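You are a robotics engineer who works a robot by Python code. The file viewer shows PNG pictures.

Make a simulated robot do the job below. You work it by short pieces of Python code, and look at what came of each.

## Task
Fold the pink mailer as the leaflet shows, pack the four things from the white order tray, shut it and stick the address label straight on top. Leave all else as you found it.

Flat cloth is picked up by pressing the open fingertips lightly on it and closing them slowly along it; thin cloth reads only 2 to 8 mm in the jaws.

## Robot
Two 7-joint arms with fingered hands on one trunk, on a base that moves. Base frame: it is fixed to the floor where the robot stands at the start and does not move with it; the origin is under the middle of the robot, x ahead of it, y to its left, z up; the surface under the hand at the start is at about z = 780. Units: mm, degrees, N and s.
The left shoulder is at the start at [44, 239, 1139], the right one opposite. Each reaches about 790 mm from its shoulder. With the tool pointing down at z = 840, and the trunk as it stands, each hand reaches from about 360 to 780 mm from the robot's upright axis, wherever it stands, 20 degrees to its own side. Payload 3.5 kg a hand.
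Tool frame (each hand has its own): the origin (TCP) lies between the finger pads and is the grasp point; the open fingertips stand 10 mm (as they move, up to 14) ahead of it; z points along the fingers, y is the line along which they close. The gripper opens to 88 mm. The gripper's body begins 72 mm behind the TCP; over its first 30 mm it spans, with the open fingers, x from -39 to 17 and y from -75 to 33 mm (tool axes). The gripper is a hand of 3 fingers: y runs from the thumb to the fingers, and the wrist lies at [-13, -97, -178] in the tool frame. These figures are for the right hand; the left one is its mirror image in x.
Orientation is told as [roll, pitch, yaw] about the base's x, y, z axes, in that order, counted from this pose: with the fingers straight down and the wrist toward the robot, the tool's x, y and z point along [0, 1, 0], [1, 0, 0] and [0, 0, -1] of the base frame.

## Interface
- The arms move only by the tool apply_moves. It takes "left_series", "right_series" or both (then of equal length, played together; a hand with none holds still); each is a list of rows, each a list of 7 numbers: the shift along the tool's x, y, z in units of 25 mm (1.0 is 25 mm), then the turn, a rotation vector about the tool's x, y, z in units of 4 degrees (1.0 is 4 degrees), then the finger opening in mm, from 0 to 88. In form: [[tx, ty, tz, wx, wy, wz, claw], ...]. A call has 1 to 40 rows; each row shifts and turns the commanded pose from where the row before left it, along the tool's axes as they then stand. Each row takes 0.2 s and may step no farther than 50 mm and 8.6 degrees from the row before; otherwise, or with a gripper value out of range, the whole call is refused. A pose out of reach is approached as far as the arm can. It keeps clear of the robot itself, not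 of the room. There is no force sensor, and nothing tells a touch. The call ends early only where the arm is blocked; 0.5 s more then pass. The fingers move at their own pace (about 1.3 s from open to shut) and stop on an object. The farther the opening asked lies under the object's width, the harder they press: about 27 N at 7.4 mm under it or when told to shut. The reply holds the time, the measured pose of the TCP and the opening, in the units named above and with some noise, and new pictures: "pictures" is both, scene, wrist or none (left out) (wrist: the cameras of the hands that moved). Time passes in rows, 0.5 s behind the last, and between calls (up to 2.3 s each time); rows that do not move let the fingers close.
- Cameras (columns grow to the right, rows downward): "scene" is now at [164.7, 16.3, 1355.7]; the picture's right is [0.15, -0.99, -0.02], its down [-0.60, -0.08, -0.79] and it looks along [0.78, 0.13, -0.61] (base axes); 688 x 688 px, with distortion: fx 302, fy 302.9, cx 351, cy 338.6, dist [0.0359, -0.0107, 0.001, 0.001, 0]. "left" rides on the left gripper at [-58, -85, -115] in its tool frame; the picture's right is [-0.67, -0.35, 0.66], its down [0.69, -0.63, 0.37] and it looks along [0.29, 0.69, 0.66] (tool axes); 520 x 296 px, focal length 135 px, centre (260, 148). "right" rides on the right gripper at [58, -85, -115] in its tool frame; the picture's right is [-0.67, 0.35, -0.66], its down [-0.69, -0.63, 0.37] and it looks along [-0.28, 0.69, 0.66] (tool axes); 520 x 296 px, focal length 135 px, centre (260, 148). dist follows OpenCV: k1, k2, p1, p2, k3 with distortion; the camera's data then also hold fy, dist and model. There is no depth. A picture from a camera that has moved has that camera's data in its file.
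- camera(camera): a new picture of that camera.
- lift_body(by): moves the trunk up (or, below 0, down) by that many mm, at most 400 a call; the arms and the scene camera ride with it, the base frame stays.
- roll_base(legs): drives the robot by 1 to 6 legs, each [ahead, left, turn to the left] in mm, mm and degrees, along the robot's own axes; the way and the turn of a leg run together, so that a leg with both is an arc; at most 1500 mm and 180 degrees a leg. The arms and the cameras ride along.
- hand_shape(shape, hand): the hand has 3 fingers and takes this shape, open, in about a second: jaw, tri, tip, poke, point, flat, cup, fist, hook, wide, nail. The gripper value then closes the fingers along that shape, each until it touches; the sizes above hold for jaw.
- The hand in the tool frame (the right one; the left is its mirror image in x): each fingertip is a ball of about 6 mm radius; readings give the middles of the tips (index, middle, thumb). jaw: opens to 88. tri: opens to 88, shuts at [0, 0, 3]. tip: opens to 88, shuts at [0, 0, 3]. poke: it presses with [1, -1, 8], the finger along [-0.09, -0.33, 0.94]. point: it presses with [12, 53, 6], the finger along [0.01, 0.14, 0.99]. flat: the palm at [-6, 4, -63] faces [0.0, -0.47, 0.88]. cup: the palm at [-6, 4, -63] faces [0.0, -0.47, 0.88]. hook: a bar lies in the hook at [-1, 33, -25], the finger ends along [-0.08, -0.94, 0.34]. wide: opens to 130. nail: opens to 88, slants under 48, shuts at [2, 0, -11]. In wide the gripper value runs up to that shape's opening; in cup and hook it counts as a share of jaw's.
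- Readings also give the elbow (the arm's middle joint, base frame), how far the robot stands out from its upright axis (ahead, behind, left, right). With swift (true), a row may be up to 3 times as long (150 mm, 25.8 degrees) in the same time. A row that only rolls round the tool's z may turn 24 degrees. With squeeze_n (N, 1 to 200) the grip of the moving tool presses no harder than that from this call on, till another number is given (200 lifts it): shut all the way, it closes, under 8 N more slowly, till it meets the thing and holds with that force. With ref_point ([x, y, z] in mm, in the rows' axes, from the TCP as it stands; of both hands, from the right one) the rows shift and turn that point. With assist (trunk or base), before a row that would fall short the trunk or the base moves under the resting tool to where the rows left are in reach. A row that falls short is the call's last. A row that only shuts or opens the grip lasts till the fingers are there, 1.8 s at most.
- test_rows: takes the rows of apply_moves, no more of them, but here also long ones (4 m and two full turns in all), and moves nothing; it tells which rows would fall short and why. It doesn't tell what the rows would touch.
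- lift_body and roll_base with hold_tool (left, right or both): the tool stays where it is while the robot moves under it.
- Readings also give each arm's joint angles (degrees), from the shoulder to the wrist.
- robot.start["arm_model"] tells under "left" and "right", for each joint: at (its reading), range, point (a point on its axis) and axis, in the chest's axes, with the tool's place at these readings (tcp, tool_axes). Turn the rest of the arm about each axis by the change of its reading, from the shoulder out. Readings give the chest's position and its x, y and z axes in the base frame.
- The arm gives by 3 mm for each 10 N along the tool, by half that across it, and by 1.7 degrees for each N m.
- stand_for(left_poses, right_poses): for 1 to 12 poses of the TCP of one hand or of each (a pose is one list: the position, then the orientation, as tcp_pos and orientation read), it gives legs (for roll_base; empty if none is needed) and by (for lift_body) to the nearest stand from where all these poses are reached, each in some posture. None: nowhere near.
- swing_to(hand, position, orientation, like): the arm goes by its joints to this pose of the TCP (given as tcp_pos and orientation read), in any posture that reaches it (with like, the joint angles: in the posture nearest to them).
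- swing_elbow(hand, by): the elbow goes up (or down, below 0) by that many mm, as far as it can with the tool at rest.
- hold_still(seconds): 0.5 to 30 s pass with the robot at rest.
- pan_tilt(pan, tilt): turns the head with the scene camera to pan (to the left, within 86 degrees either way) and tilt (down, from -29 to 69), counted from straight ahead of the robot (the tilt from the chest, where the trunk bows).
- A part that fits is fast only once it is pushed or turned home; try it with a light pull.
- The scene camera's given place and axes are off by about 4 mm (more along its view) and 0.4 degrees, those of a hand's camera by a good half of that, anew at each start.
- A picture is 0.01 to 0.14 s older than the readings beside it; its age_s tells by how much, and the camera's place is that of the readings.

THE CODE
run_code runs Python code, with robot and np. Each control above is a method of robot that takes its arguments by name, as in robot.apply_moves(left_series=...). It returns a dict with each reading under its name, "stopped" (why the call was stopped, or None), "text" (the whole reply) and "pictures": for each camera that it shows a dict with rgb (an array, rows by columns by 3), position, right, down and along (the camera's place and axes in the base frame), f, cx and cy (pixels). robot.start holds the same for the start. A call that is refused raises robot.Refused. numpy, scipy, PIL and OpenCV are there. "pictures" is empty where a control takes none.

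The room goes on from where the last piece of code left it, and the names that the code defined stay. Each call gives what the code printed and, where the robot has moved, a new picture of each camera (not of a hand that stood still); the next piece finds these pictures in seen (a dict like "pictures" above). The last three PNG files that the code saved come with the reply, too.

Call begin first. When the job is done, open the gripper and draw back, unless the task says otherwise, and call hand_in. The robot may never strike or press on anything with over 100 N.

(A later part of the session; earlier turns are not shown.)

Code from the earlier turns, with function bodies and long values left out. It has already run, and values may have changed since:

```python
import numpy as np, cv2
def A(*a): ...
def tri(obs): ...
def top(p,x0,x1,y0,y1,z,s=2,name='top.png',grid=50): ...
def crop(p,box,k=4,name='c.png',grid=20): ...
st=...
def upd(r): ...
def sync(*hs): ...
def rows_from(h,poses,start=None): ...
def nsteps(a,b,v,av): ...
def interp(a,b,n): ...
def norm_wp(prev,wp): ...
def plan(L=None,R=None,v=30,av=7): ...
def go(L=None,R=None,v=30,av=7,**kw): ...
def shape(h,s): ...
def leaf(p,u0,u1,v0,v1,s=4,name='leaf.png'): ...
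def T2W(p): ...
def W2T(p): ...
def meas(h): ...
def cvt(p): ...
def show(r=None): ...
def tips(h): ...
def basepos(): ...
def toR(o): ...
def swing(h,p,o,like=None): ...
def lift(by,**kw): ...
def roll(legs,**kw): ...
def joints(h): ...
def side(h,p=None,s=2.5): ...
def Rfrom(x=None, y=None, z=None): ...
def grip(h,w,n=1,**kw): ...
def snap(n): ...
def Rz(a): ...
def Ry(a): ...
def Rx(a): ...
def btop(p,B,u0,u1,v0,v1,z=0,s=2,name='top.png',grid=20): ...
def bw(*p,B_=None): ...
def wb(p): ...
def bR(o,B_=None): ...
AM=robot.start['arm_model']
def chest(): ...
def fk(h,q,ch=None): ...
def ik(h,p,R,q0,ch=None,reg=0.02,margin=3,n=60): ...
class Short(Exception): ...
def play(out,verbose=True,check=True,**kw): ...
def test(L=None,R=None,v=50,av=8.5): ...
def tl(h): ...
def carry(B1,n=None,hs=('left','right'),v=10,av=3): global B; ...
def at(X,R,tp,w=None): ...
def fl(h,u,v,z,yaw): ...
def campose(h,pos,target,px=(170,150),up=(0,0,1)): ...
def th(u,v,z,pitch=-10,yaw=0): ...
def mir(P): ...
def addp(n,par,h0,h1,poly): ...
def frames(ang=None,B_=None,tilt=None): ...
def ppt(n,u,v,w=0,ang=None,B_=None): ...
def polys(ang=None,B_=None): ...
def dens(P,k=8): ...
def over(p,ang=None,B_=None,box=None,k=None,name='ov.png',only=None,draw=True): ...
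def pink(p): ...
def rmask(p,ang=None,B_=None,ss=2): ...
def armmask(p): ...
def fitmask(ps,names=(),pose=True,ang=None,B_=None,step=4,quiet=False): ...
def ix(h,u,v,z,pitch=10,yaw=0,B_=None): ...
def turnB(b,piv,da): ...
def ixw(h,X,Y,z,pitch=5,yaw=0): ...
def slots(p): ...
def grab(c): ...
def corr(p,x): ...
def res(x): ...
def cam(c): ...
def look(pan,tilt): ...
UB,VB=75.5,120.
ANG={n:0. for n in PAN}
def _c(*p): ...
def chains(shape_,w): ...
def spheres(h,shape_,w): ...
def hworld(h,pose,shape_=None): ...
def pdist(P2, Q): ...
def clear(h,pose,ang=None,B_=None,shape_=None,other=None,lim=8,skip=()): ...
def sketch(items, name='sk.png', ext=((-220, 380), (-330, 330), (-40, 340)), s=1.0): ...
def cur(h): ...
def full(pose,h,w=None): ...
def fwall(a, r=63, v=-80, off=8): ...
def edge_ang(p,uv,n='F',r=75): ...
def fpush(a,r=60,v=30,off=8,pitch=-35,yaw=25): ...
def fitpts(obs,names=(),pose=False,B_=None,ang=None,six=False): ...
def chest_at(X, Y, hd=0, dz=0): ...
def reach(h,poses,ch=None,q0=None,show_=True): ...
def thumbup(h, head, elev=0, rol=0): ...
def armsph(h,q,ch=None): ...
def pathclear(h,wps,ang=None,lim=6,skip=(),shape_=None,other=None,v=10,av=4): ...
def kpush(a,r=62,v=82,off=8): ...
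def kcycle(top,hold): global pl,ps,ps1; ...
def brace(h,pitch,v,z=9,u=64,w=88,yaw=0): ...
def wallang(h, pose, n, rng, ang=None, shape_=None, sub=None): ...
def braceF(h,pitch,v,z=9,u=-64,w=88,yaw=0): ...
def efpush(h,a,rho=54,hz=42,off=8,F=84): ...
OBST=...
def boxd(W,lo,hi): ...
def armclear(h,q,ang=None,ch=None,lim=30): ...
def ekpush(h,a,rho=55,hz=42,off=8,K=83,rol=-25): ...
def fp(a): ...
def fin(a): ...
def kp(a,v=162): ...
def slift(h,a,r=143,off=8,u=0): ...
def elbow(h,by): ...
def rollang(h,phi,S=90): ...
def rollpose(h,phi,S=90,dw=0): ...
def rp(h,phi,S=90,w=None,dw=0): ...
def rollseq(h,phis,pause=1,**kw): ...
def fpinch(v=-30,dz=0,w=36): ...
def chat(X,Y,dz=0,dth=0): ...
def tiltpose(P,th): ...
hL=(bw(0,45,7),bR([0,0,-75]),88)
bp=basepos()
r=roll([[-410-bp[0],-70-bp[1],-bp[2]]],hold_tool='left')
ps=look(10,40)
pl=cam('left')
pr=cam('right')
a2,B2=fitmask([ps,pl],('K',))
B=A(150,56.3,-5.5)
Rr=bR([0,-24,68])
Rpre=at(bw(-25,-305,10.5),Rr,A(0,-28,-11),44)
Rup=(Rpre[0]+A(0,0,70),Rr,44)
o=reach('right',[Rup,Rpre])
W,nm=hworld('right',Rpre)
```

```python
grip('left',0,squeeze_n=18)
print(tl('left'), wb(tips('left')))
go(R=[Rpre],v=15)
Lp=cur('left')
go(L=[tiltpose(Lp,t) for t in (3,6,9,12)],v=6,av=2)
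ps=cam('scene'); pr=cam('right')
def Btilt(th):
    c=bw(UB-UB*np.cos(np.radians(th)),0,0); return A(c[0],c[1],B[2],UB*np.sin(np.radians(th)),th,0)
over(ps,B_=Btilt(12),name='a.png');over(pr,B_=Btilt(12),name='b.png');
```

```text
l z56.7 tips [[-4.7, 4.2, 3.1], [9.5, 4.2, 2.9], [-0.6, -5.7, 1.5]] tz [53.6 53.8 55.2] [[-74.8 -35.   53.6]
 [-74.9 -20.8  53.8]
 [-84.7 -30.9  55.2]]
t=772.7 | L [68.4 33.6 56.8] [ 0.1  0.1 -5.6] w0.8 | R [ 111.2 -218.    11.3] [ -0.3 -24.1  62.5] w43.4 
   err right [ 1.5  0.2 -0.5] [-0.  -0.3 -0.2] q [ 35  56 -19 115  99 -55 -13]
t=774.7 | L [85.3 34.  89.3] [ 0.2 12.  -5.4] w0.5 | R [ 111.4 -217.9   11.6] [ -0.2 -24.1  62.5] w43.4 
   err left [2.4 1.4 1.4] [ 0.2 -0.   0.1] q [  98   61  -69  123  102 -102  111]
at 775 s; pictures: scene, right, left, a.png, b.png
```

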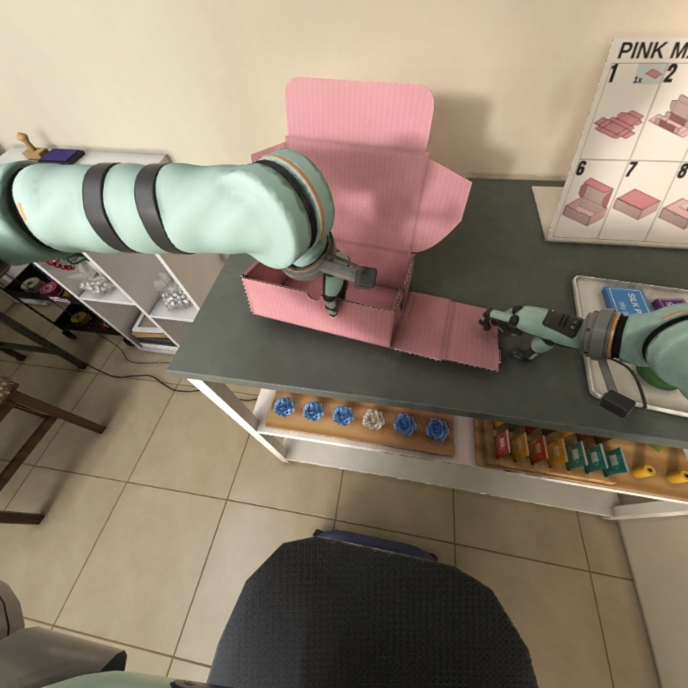

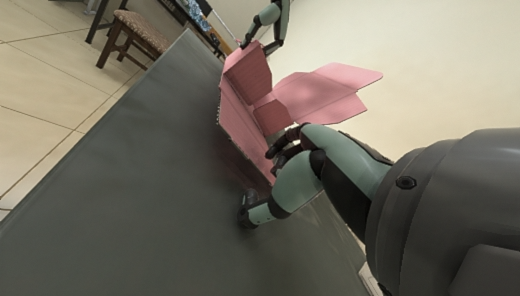

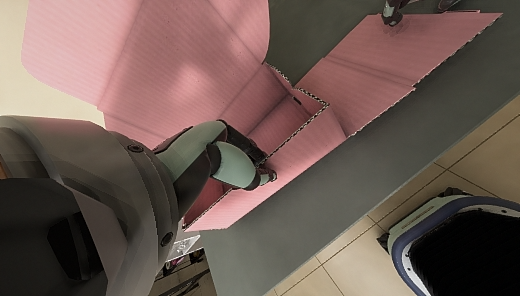

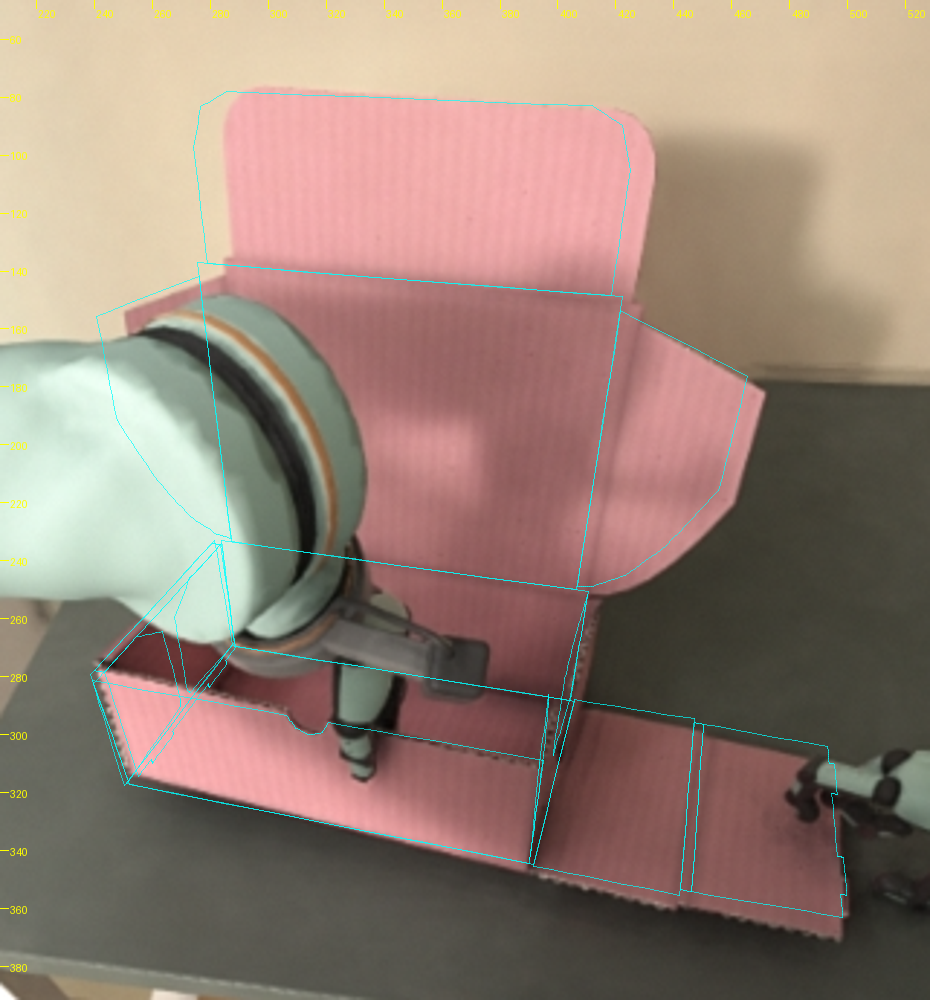

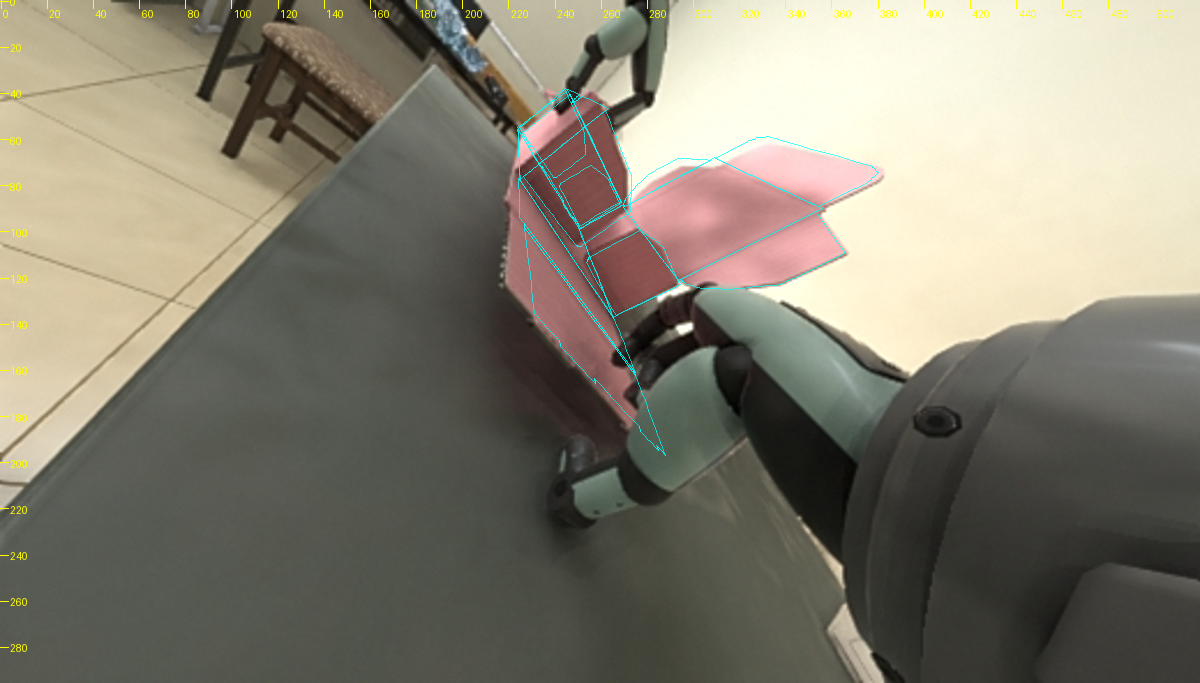

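```python
X,e=tri([(pr,(218,123)),(ps,(497.5,370.5))]); print(wb(X),e)
pl=cam('left')
obs=[(pr,(218,123),'IR',(-70,-275)),(ps,(497.5,370.5),'IR',(-70,-275)),(ps,(492,303.5),'IR',(70,-275)),(ps,(251,313),'base',(-UB,VB)),(ps,(391,347),'base',(-UB,-VB)),
 (ps,(284.5,136),'K',(298-147.5,110.5))][:5]+[(ps,(284.5,136),'lid',(298,110.5)),(ps,(428,152),'lid',(298,-110.5)),(ps,(471,182),'dR',(269,-176)),(ps,(250,154),'dL',(269,176))]
a2,B6=fitpts(obs,('SR','K'),pose=True,B_=Btilt(12))
for u in (-70,-50,-25,0): print(u,wb(ppt('IR',u,-275,-2,a2,B6)),wb(ppt('IR',u,-260,-2,a2,B6)))
over(pr,a2,B6,name='b.png',box=(190,80,330,240));
print(wb(tips('right')))
```

```text
[ -80.9 -273.4   33.9] [array([0.4, 0.1]), array([-0. ,  0.2])]
fit B [152.7  55.8  -8.4  13.   11.2   0.4] {'SR': 2.4, 'K': 84.1} res [ 2.   0.8 -1.7 -1.1  3.5  5.1  0.6  1.3 -2.4  1.6 -0.4 -0.3  0.3  0.2 -0.6 -0.7 -0.4 -1.3]
-70 [ -79.3 -271.4   31.2] [ -78.6 -256.5   30.7]
-50 [ -59.7 -272.4   27.3] [ -59.  -257.4   26.8]
-25 [ -35.2 -273.7   22.5] [ -34.5 -258.7   22. ]
0 [ -10.7 -274.9   17.6] [ -10.  -259.9   17.1]
[[  -4.2 -257.3   33.5]
 [ -13.6 -296.7   46.5]
 [ -24.  -305.2    9.7]]
at 775 s; pictures: b.png
```

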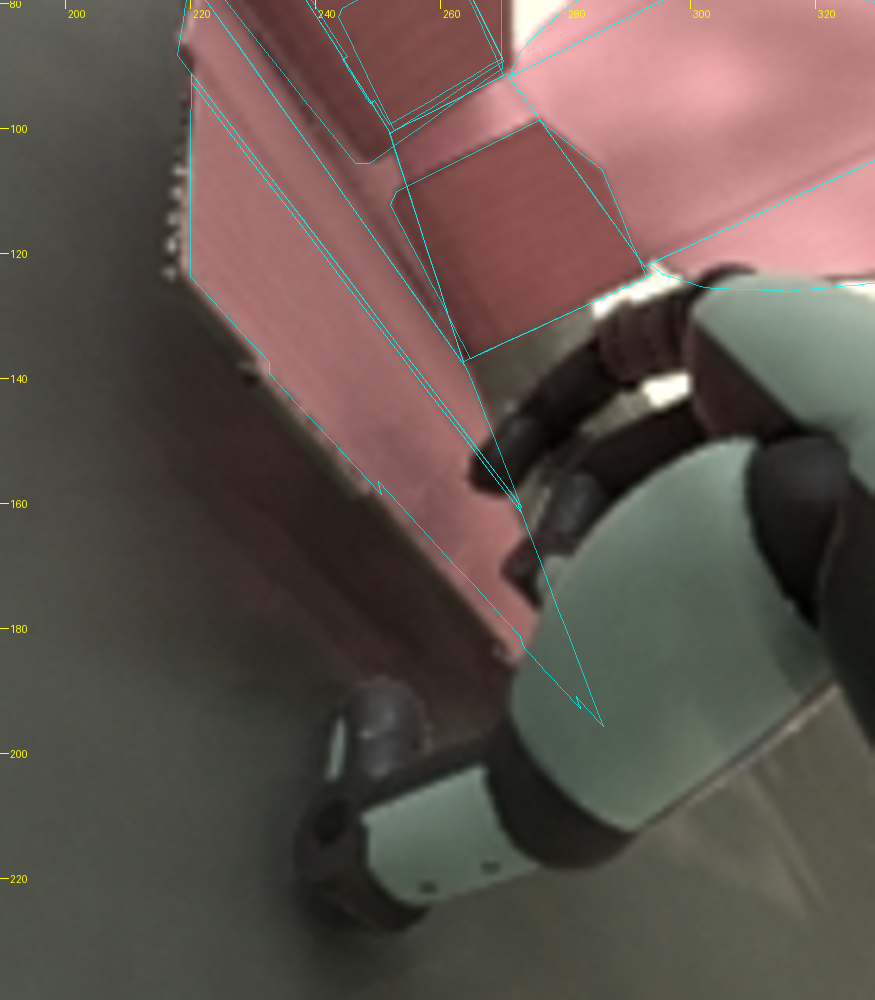

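```python
Rin=at(bw(-24,-264,10.5),Rr,A(0,-28,-11),44)
go(R=[Rin],v=8)
pr=cam('right'); over(pr,a2,B6,name='b.png',box=(190,80,330,240));
go(L=[tiltpose(Lp,t) for t in (9,6,3,0.3)],v=6,av=2)
ps=cam('scene'); pr=cam('right'); pl=cam('left')
a2,B2=fitmask([ps,pl],('K','SR'),ang={'SR':5})
over(ps,a2,B2,name='a.png');over(pr,a2,B2,name='c.png',box=(190,40,400,240));
```

```text
t=776.2 | L [85.3 34.2 89.1] [ 0.1 12.  -5.4] w0.0 | R [ 115.3 -176.6   12.8] [ -0.2 -24.1  62.5] w43.4 
   err right [0.6 1.  1. ] [ 0.  -0.2 -0.1] q [ 40  51 -24 115  90 -55  -5]
t=778.1 | L [68.1 36.  59.3] [-0.1  0.2 -5.5] w0.0 | R [ 115.2 -176.8   12.7] [ -0.2 -24.1  62.5] w43.4 
   err left [0.  1.9 1.6] [-0.1 -0.1  0.1] q [  92   62  -72  135   83 -103  122]
fit B [146.4  59.3  -6.7] {'K': np.float64(62.4), 'SR': np.float64(8.4)} cost 15284
at 778 s; pictures: scene, right, left, b.png, a.png, c.png
```

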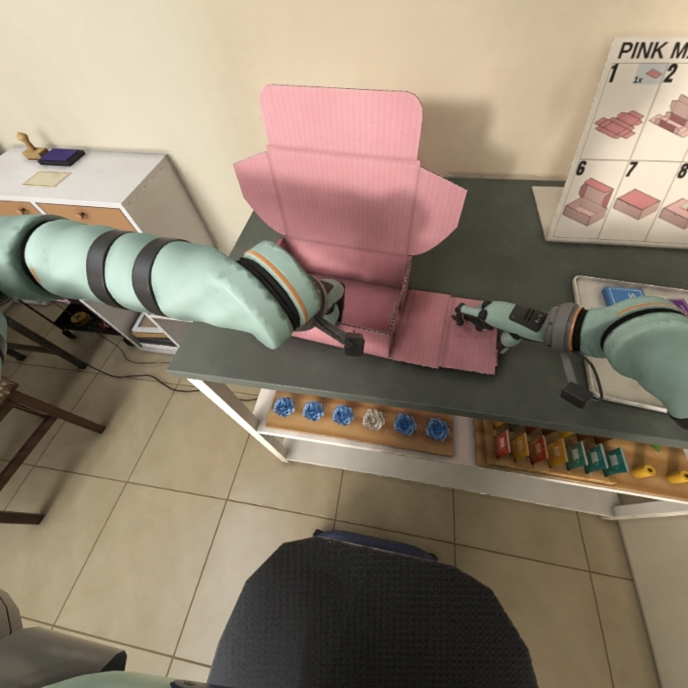

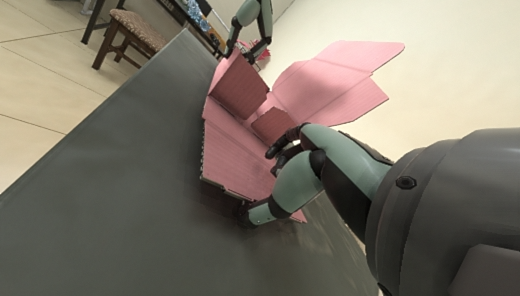

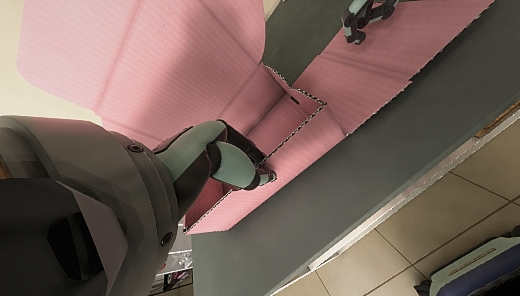

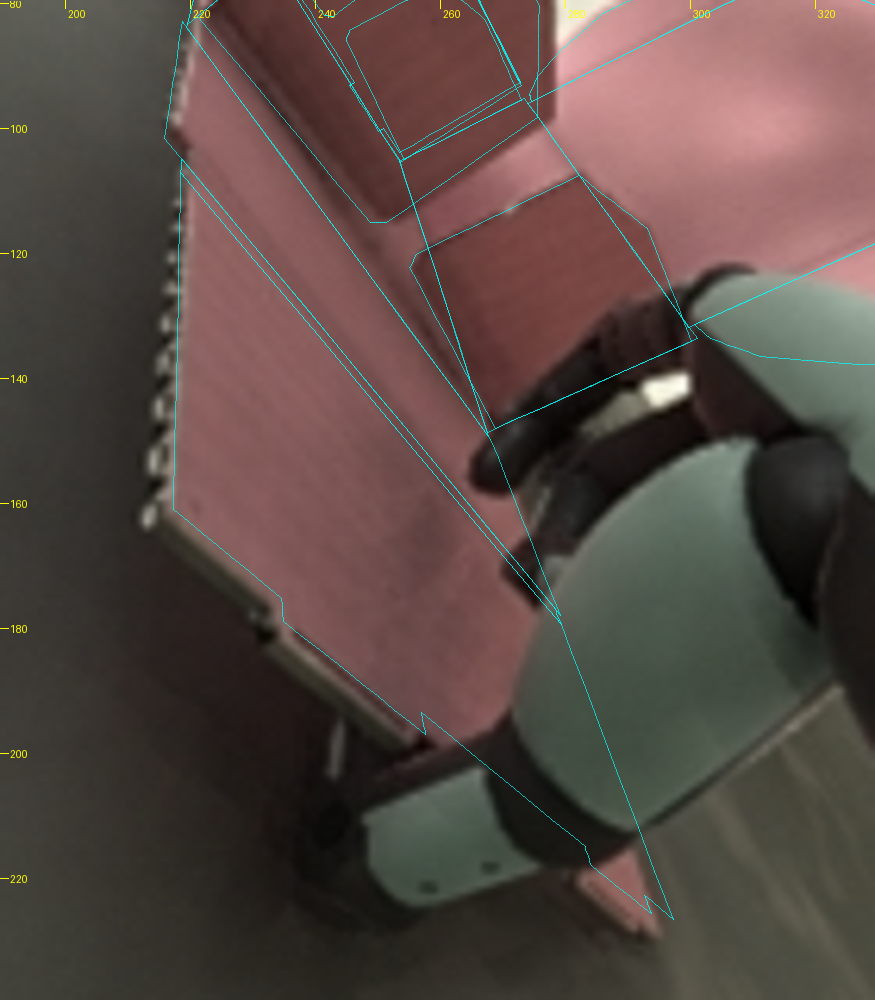

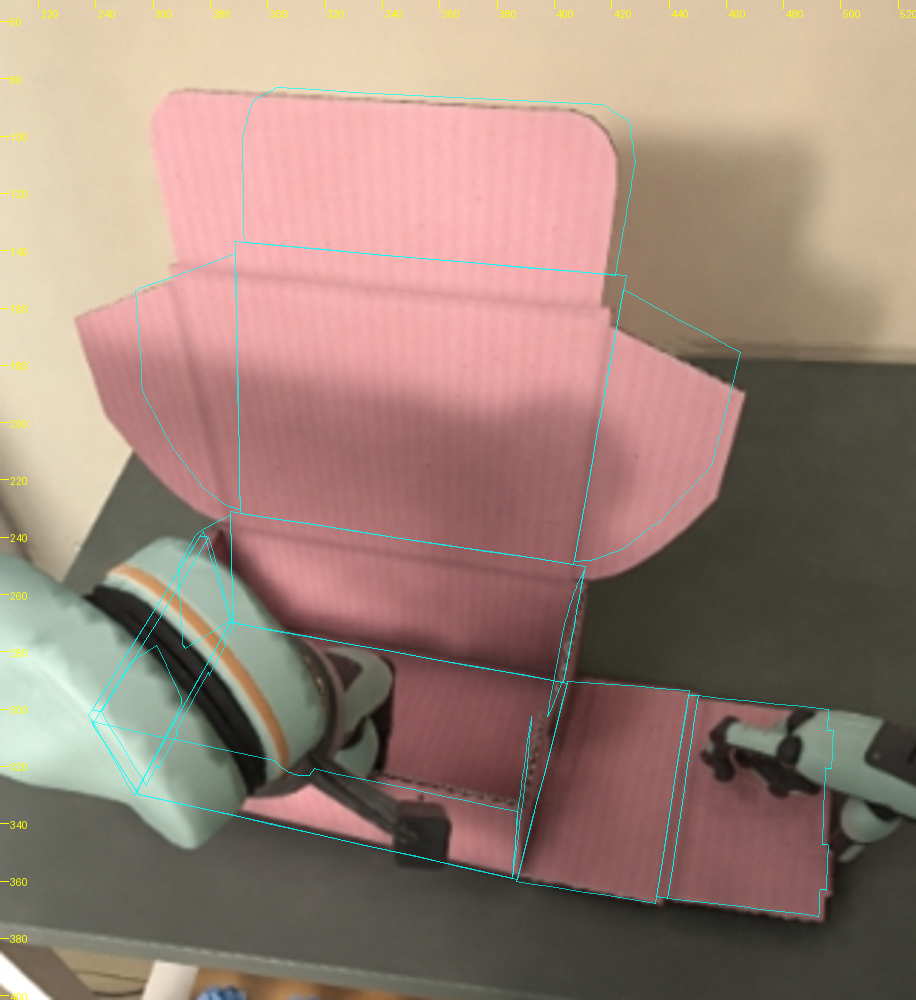

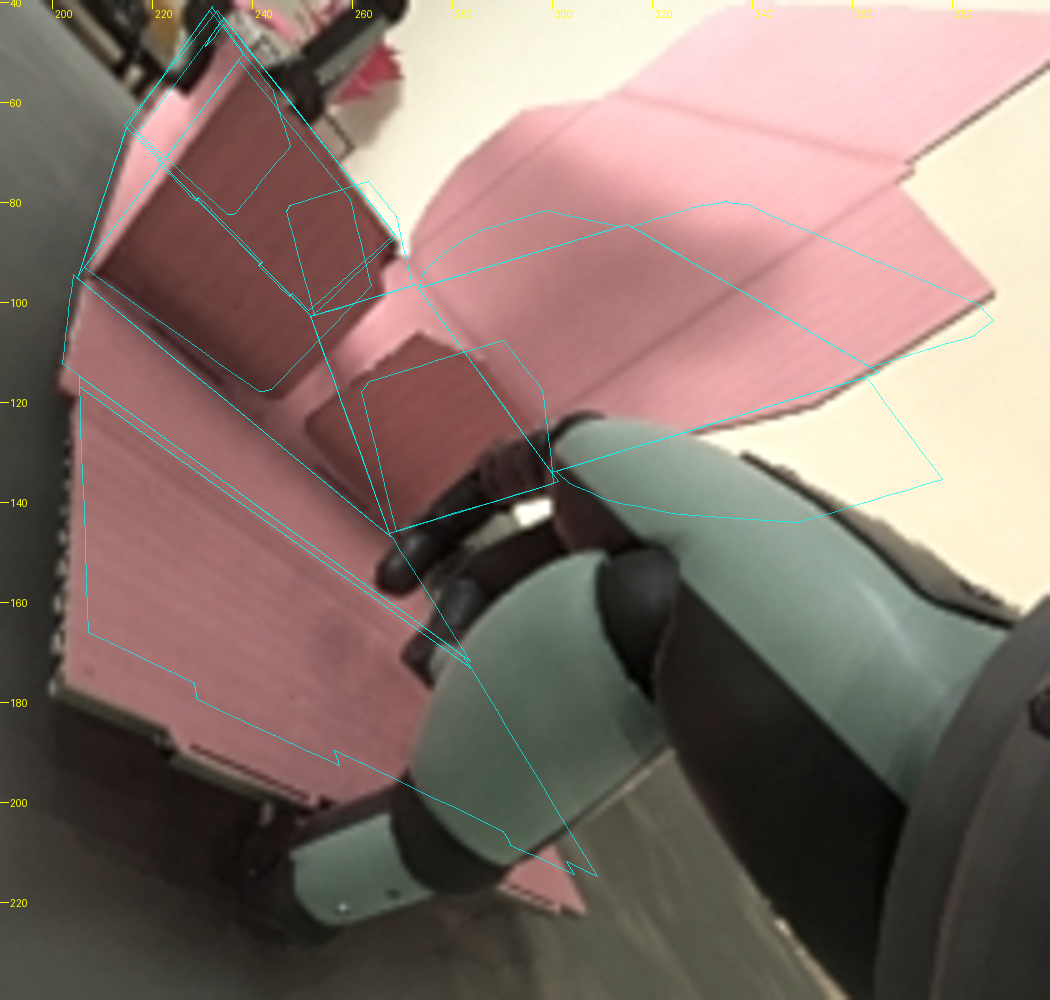

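```python
grip('left',36)
L1=(st.cmd['left'][0]+A(0,0,65),None,36)
hL=(bw(0,45,7),bR([0,0,-75]),88)
L2=(hL[0]+A(0,0,100),hL[1],88)
print(pathclear('left',[L1,L2],lim=15))
go(L=[L1,L2])
ps=cam('scene'); pr=cam('right'); pl=cam('left')
over(ps,{'SR':6},name='a.png');over(pl,{'SR':6},name='b.png');
```

```text
{}
t=783.2 | L [157.  102.4 108.7] [ -0.1   0.1 -80.5] w81.2 | R [ 115.  -176.9   13.1] [ -0.3 -24.1  62.5] w43.7 
   err left [2.7 1.3 1.7] [0.1 0.1 0.1] q [ 79  66 -47  95 133 -85 -13]
at 785 s; pictures: scene, left, a.png, b.png
```

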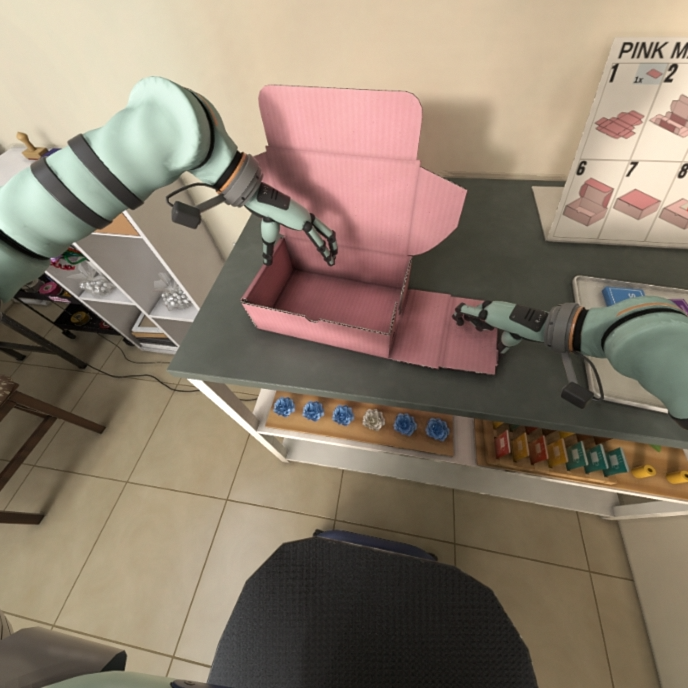

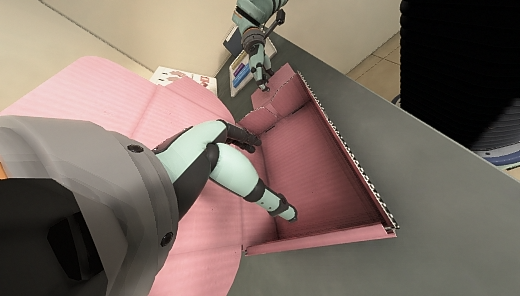

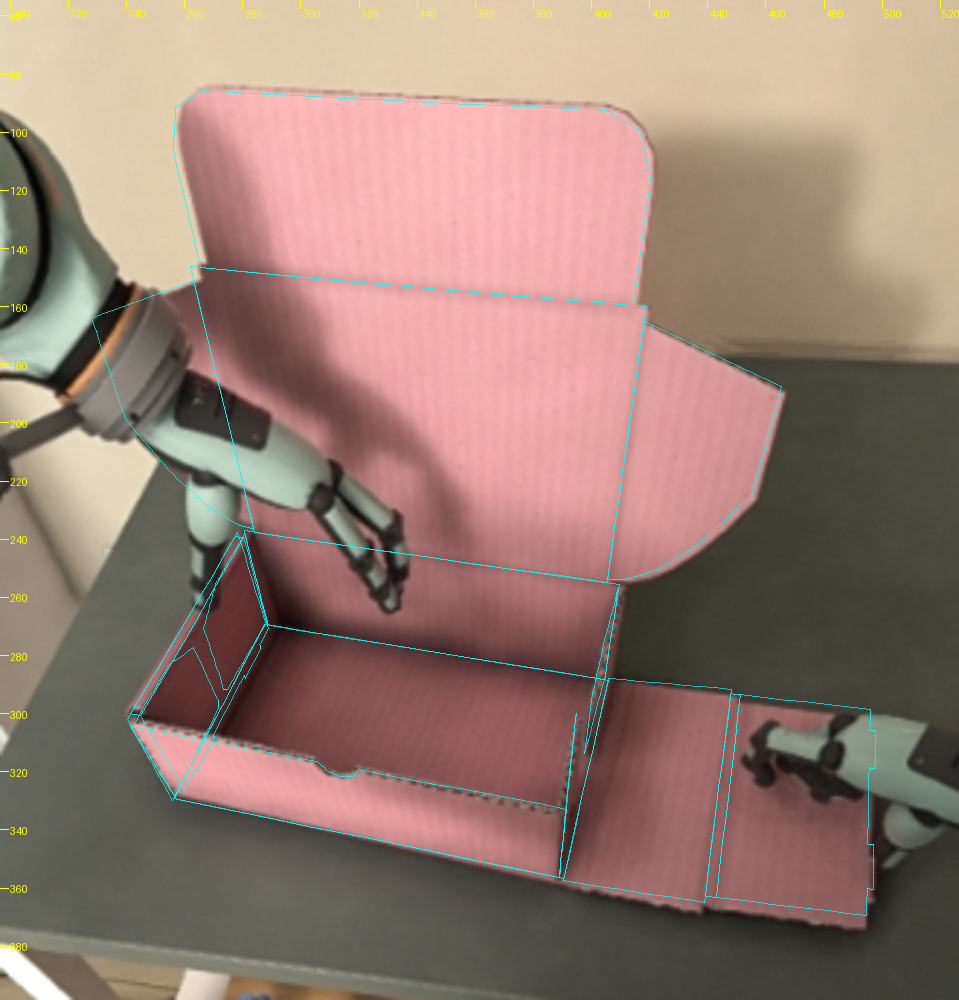

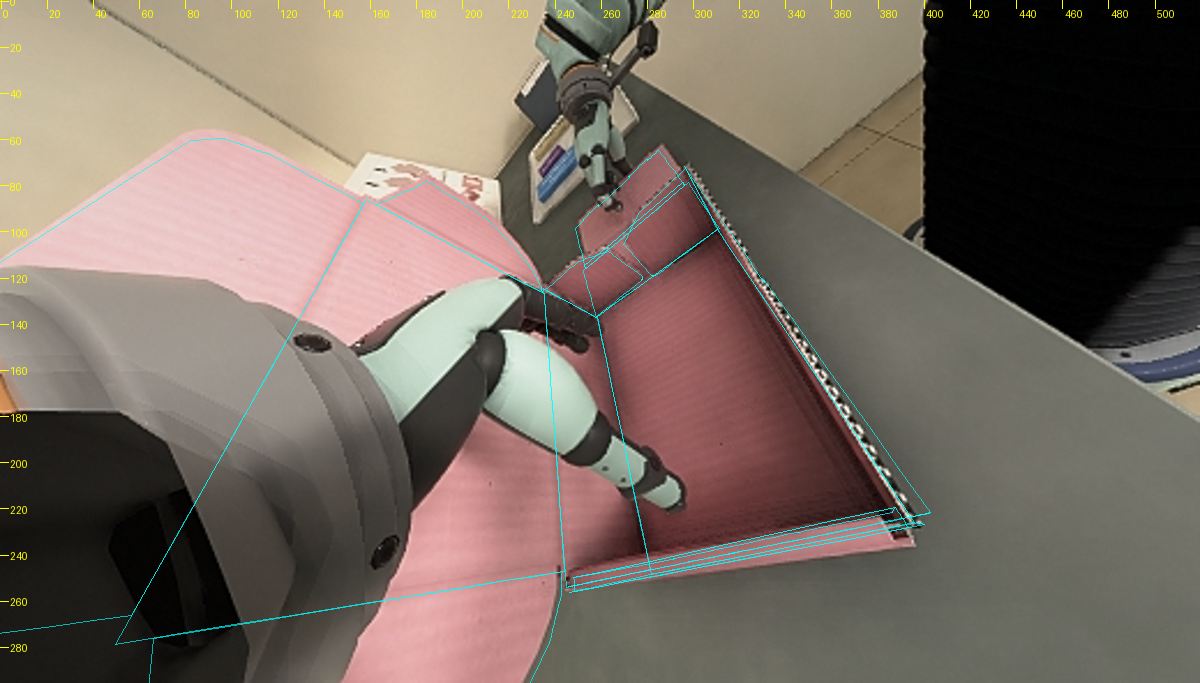

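```python
obs=[(ps,(494.5,373),'IR',(-70,-275)),(ps,(438,367),'SR',(-77,-196)),(ps,(256,329),'base',(-UB,VB)),(ps,(390,357.5),'base',(-UB,-VB)),(ps,(265,145),'lid',(298,110.5)),(ps,(419,160),'lid',(298,-110.5)),(ps,(466,189),'dR',(269,-176)),
 (pl,(286.5,63),'IR',(-70,-275)),(pl,(396,236),'SL',(-77,196,-2)),(pl,(244,254),'SL',(77,196,-2))]
a2,B2=fitpts(obs,('SR','K'),pose=True,ang={'SR':6})
B=B2; ANG.update(K=a2['K'],SR=a2['SR'])
hL=(bw(0,42,7),bR([0,0,-75]),88)
print(clear('left',hL,other=(cur('right'),None)), pathclear('left',[(hL[0]+A(0,0,90),hL[1]),hL],skip=('base',)))
go(L=[(hL[0]+A(0,0,90),hL[1]),(hL[0]+A(0,0,15),hL[1])],verbose=False)
go(L=[hL],v=5)
print(tl('left'), wb(tips('right')))
```

```text
fit B [151.1  55.9  -7.1] {'SR': 6.4, 'K': 85.9} res [-1.  -0.5 -0.7 -0.2  0.3 -2.  -1.   0.1  0.1 -0.1  1.7  0.7  1.2  0.2  0.2 -0.   0.5 -1.5 -0.1  2.3]
{'base': ('m3', -4), 'table': ('m3', -2)} {'table': ('10/11', ('m3', -2))}
t=790.2 | L [158.3  99.9  12.6] [  0.3  -0.4 -81.8] w80.6 | R [ 113.5 -177.2   12.8] [ -0.3 -24.1  62.5] w44.1 
   err left [2.  2.2 5.6] [-0.4 -0.4  0.3] q [ 69  61 -47  92 123 -77 -23]
l z12.6 tips [[-4.8, 50.0, 2.1], [8.9, 49.9, 3.0], [-0.2, -49.9, 0.2]] tz [10.8 10.  12.1] [[  -1.3 -216.4   34.7]
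 [  -9.6 -256.    47.7]
 [ -19.2 -264.6   11.7]]
at 791 s; pictures: scene, left
```

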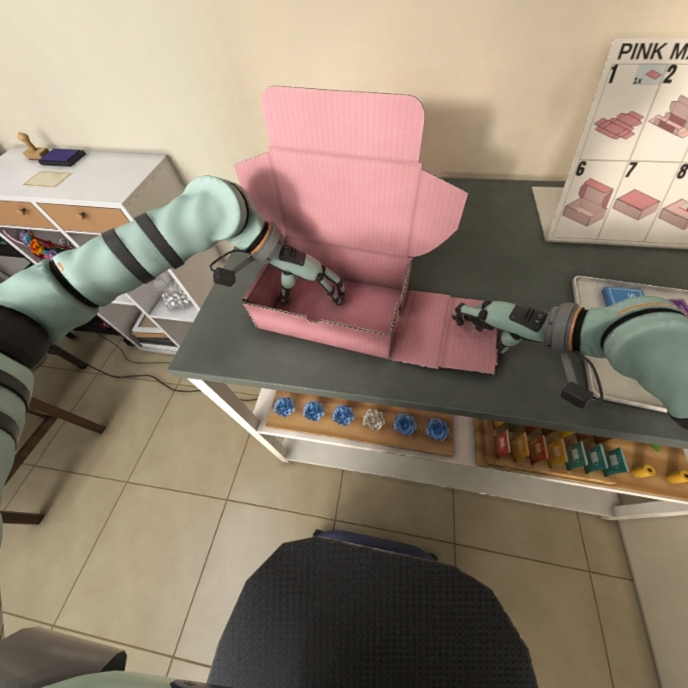

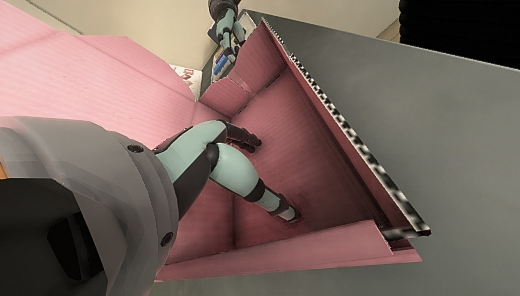

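```python
us=lambda a: np.interp(a,[6,40],[-19,-8])
wps=[slift('right',a,u=us(a)) for a in (10,15,20,25,30,35,40,45)]
print([clear('right',slift('right',a,u=us(a)),{'SR':a},other=(cur('left'),None)) for a in (10,45,70,90,99)])
go(R=wps,v=14,av=4)
ps=cam('scene'); pr=cam('right')
over(ps,{'SR':45},name='a.png');over(pr,{'SR':45},name='b.png');
```

```text
[{'IR': ('t3', 0)}, {'IR': ('t3', 0)}, {'IR': ('t3', 0)}, {'IR': ('t3', 0)}, {'IR': ('t3', 0)}]
t=793.2 | L [158.8  99.9  12.5] [  0.4  -0.7 -81.8] w86.1 | R [ 130.7 -140.4   98.7] [  0.  -23.8  60.9] w44.0 
   err right [0.8 1.4 0.1] [ 0.2 -0.1 -0.1] q [ 56  52 -27 117  90 -63  14]
at 793 s; pictures: scene, right, left, a.png, b.png
```

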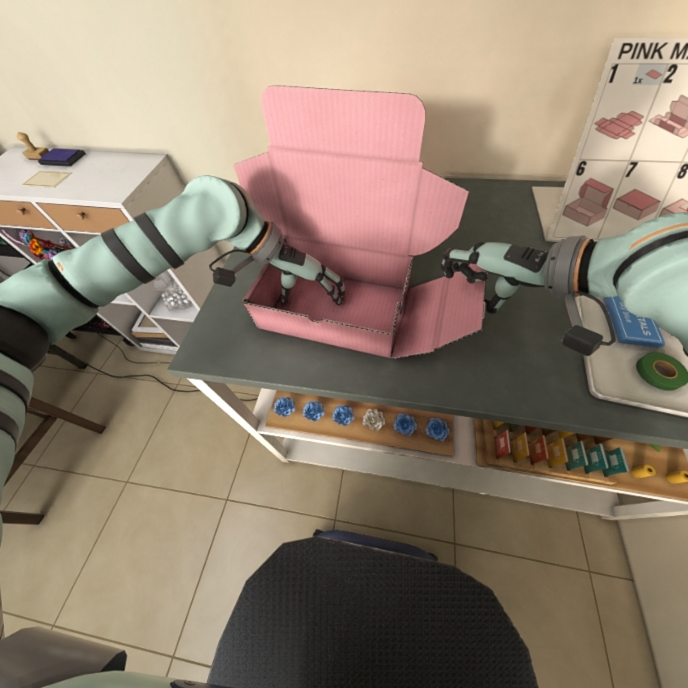

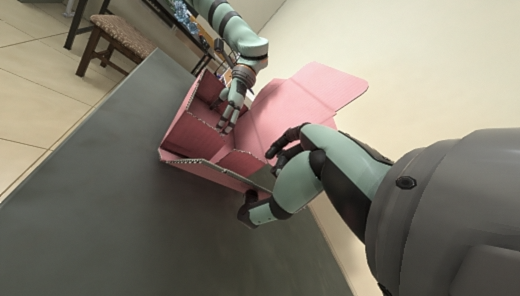

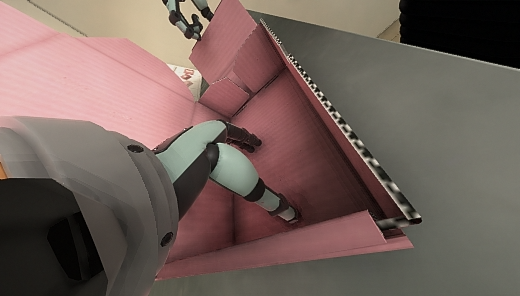

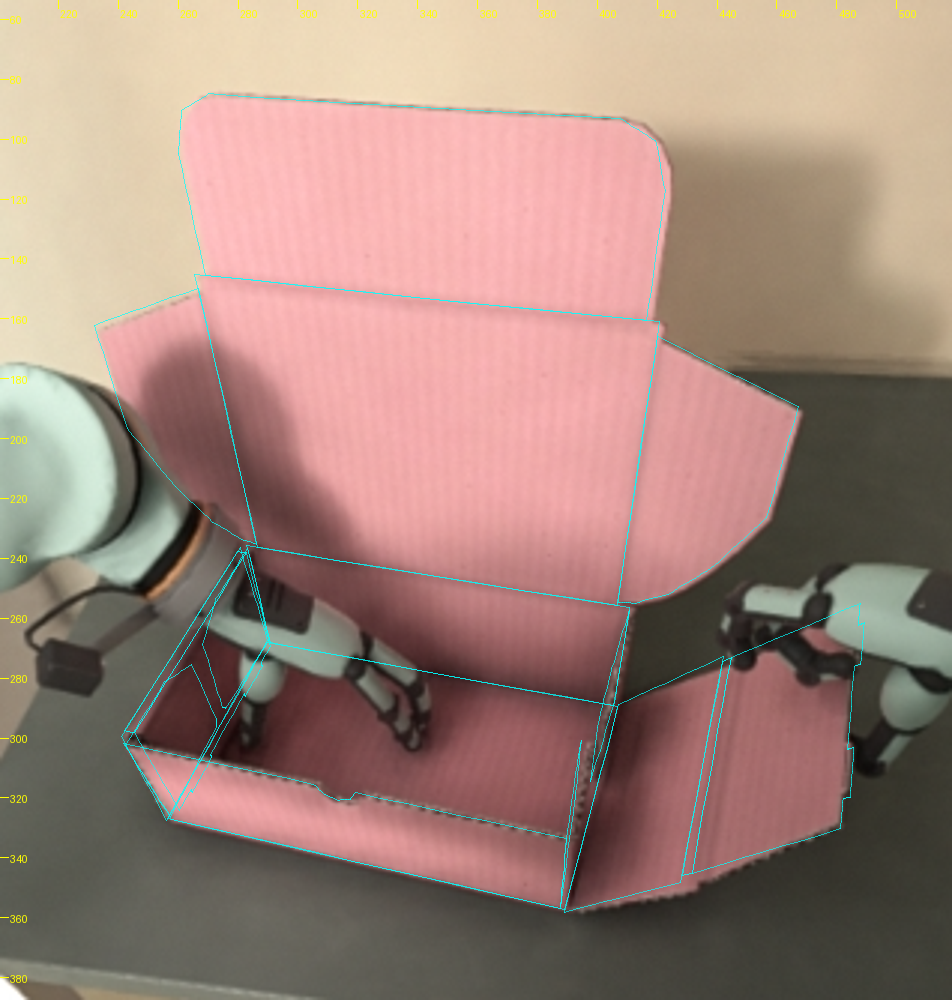

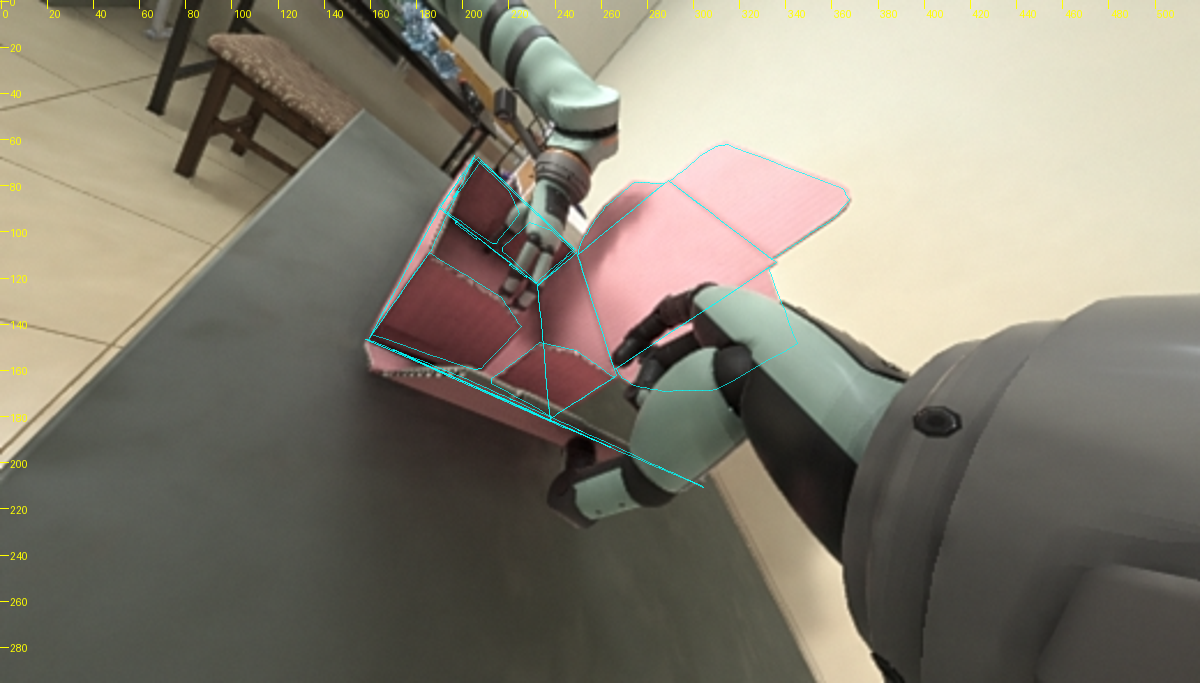

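```python
wps=[slift('right',a,r=np.interp(a,[45,70],[143,139]),u=-8) for a in (50,56,62,68,74,80,85,90,95,99)]
go(R=wps,v=14,av=4)
ps=cam('scene'); pr=cam('right')
a={'SR':89,'bR':10,'IR':10}
over(ps,a,name='a.png');over(pr,a,name='b.png');
```

```text
t=796.8 | L [160.3  99.4  12.1] [  0.3  -0.8 -81.7] w86.1 | R [145.3 -21.3 140.6] [ -0.4 -19.9  61.3] w44.1 
   err right [0.6 0.8 0.8] [-0.3 -0.3  0.2] q [ 77  37 -39 107  82 -72  33]
at 797 s; pictures: scene, right, a.png, b.png
```

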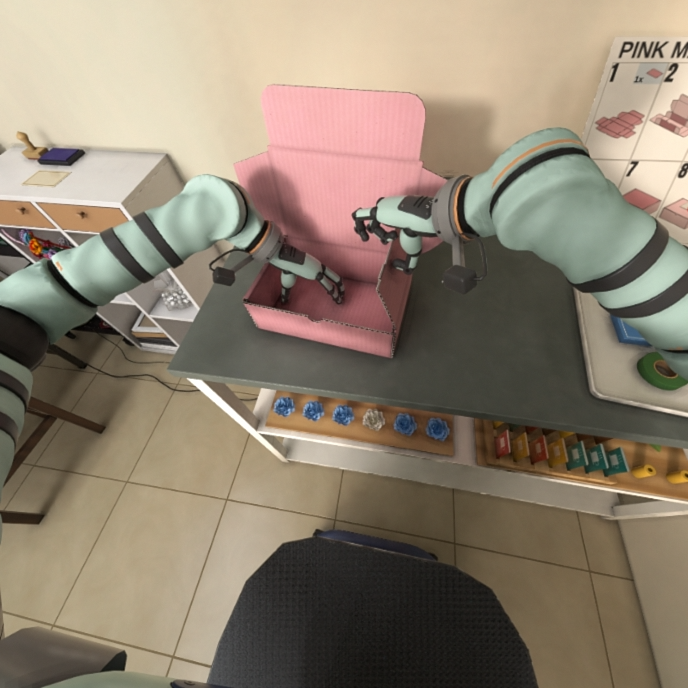

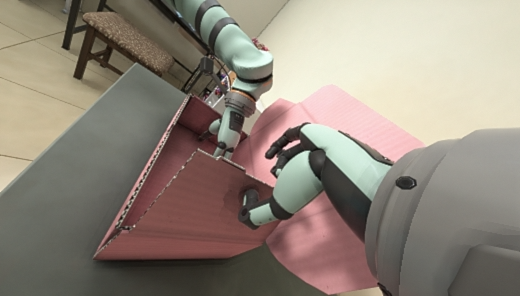

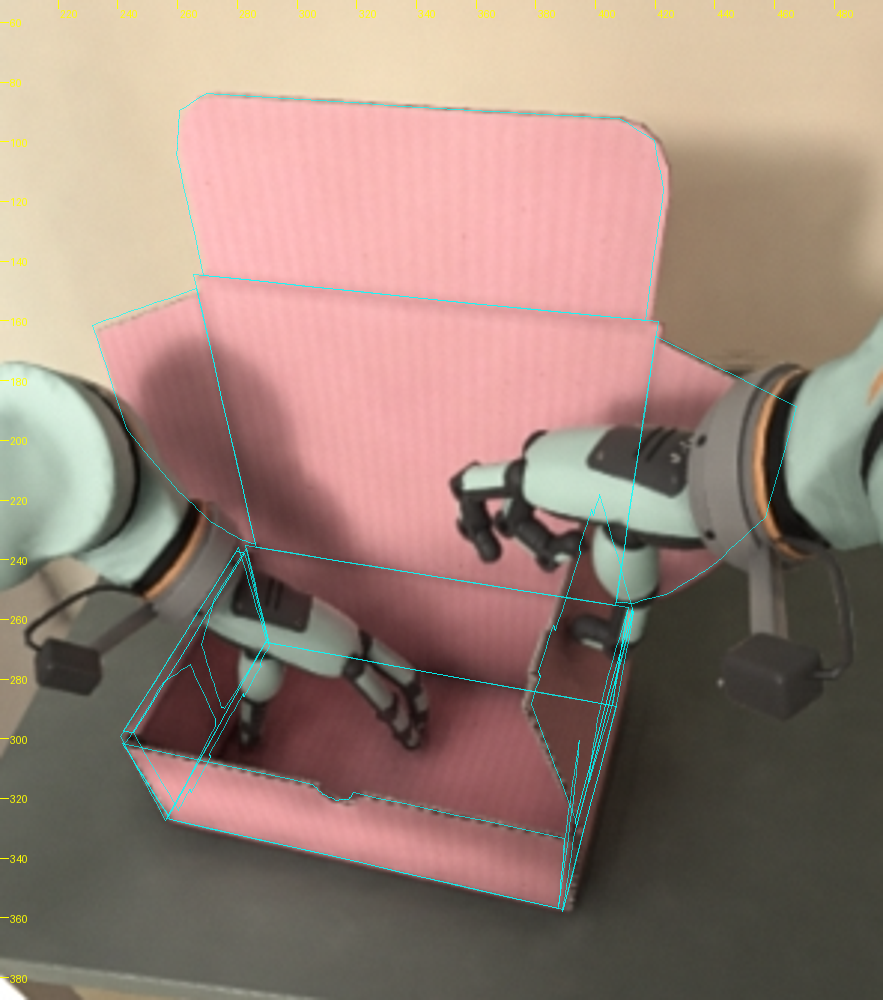

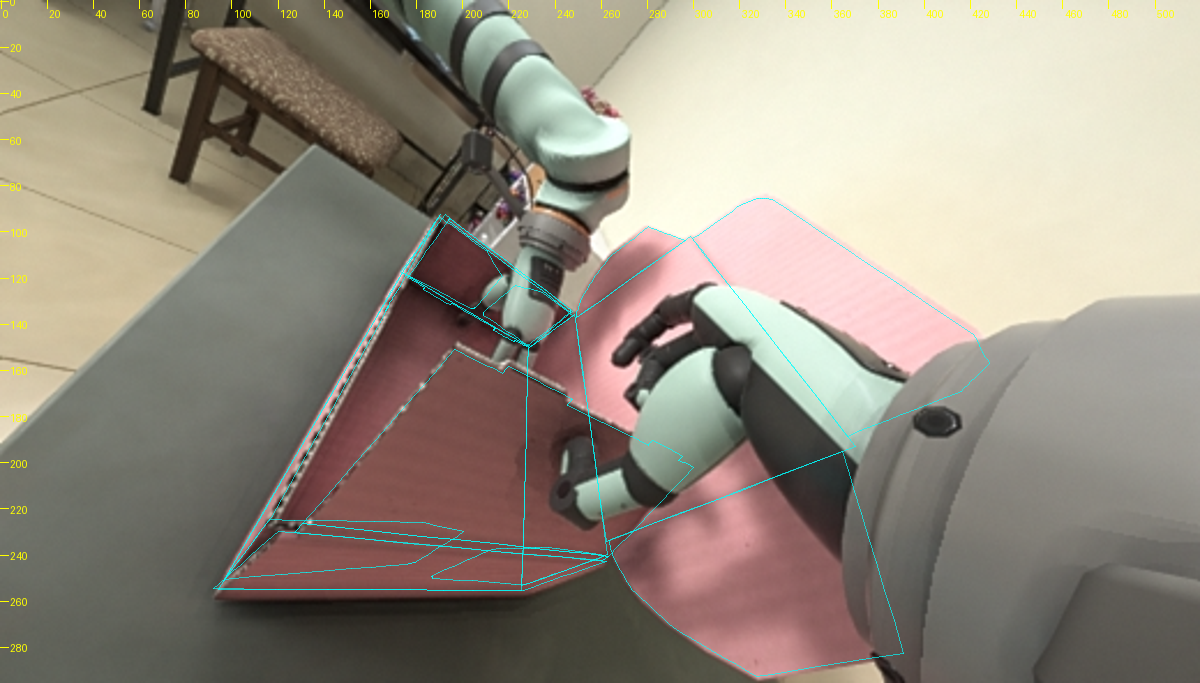

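```python
upd(robot.hold_still(seconds=1.5))
wps=[slift('right',a,r=139,u=-8) for a in (90,80,70,62,55)]
P=slift('right',55,r=175,off=14,u=-8)
P2=(P[0]+bw(0,-30,15)-bw(0,0,0),P[1],44)
print(pathclear('right',[P,P2],{'SR':60},lim=10))
go(R=wps,v=20,av=5,verbose=False)
go(R=[P,P2],v=20)
ps=cam('scene'); pr=cam('right')
a={'SR':60}
over(ps,a,name='a.png');over(pr,a,name='b.png');
```

```text
{'IR': ('7/17', ('t3', -4))}
t=802.3 | L [160.3  98.9  11.8] [  0.3  -0.8 -81.7] w80.8 | R [ 125.  -177.4  153.8] [  0.1 -22.8  61. ] w44.0 
   err right [-0.6 -0.8  0.8] [0.  0.1 0. ] q [ 59  60 -21 118 103 -68  16]
at 804 s; pictures: scene, right, left, a.png, b.png
```

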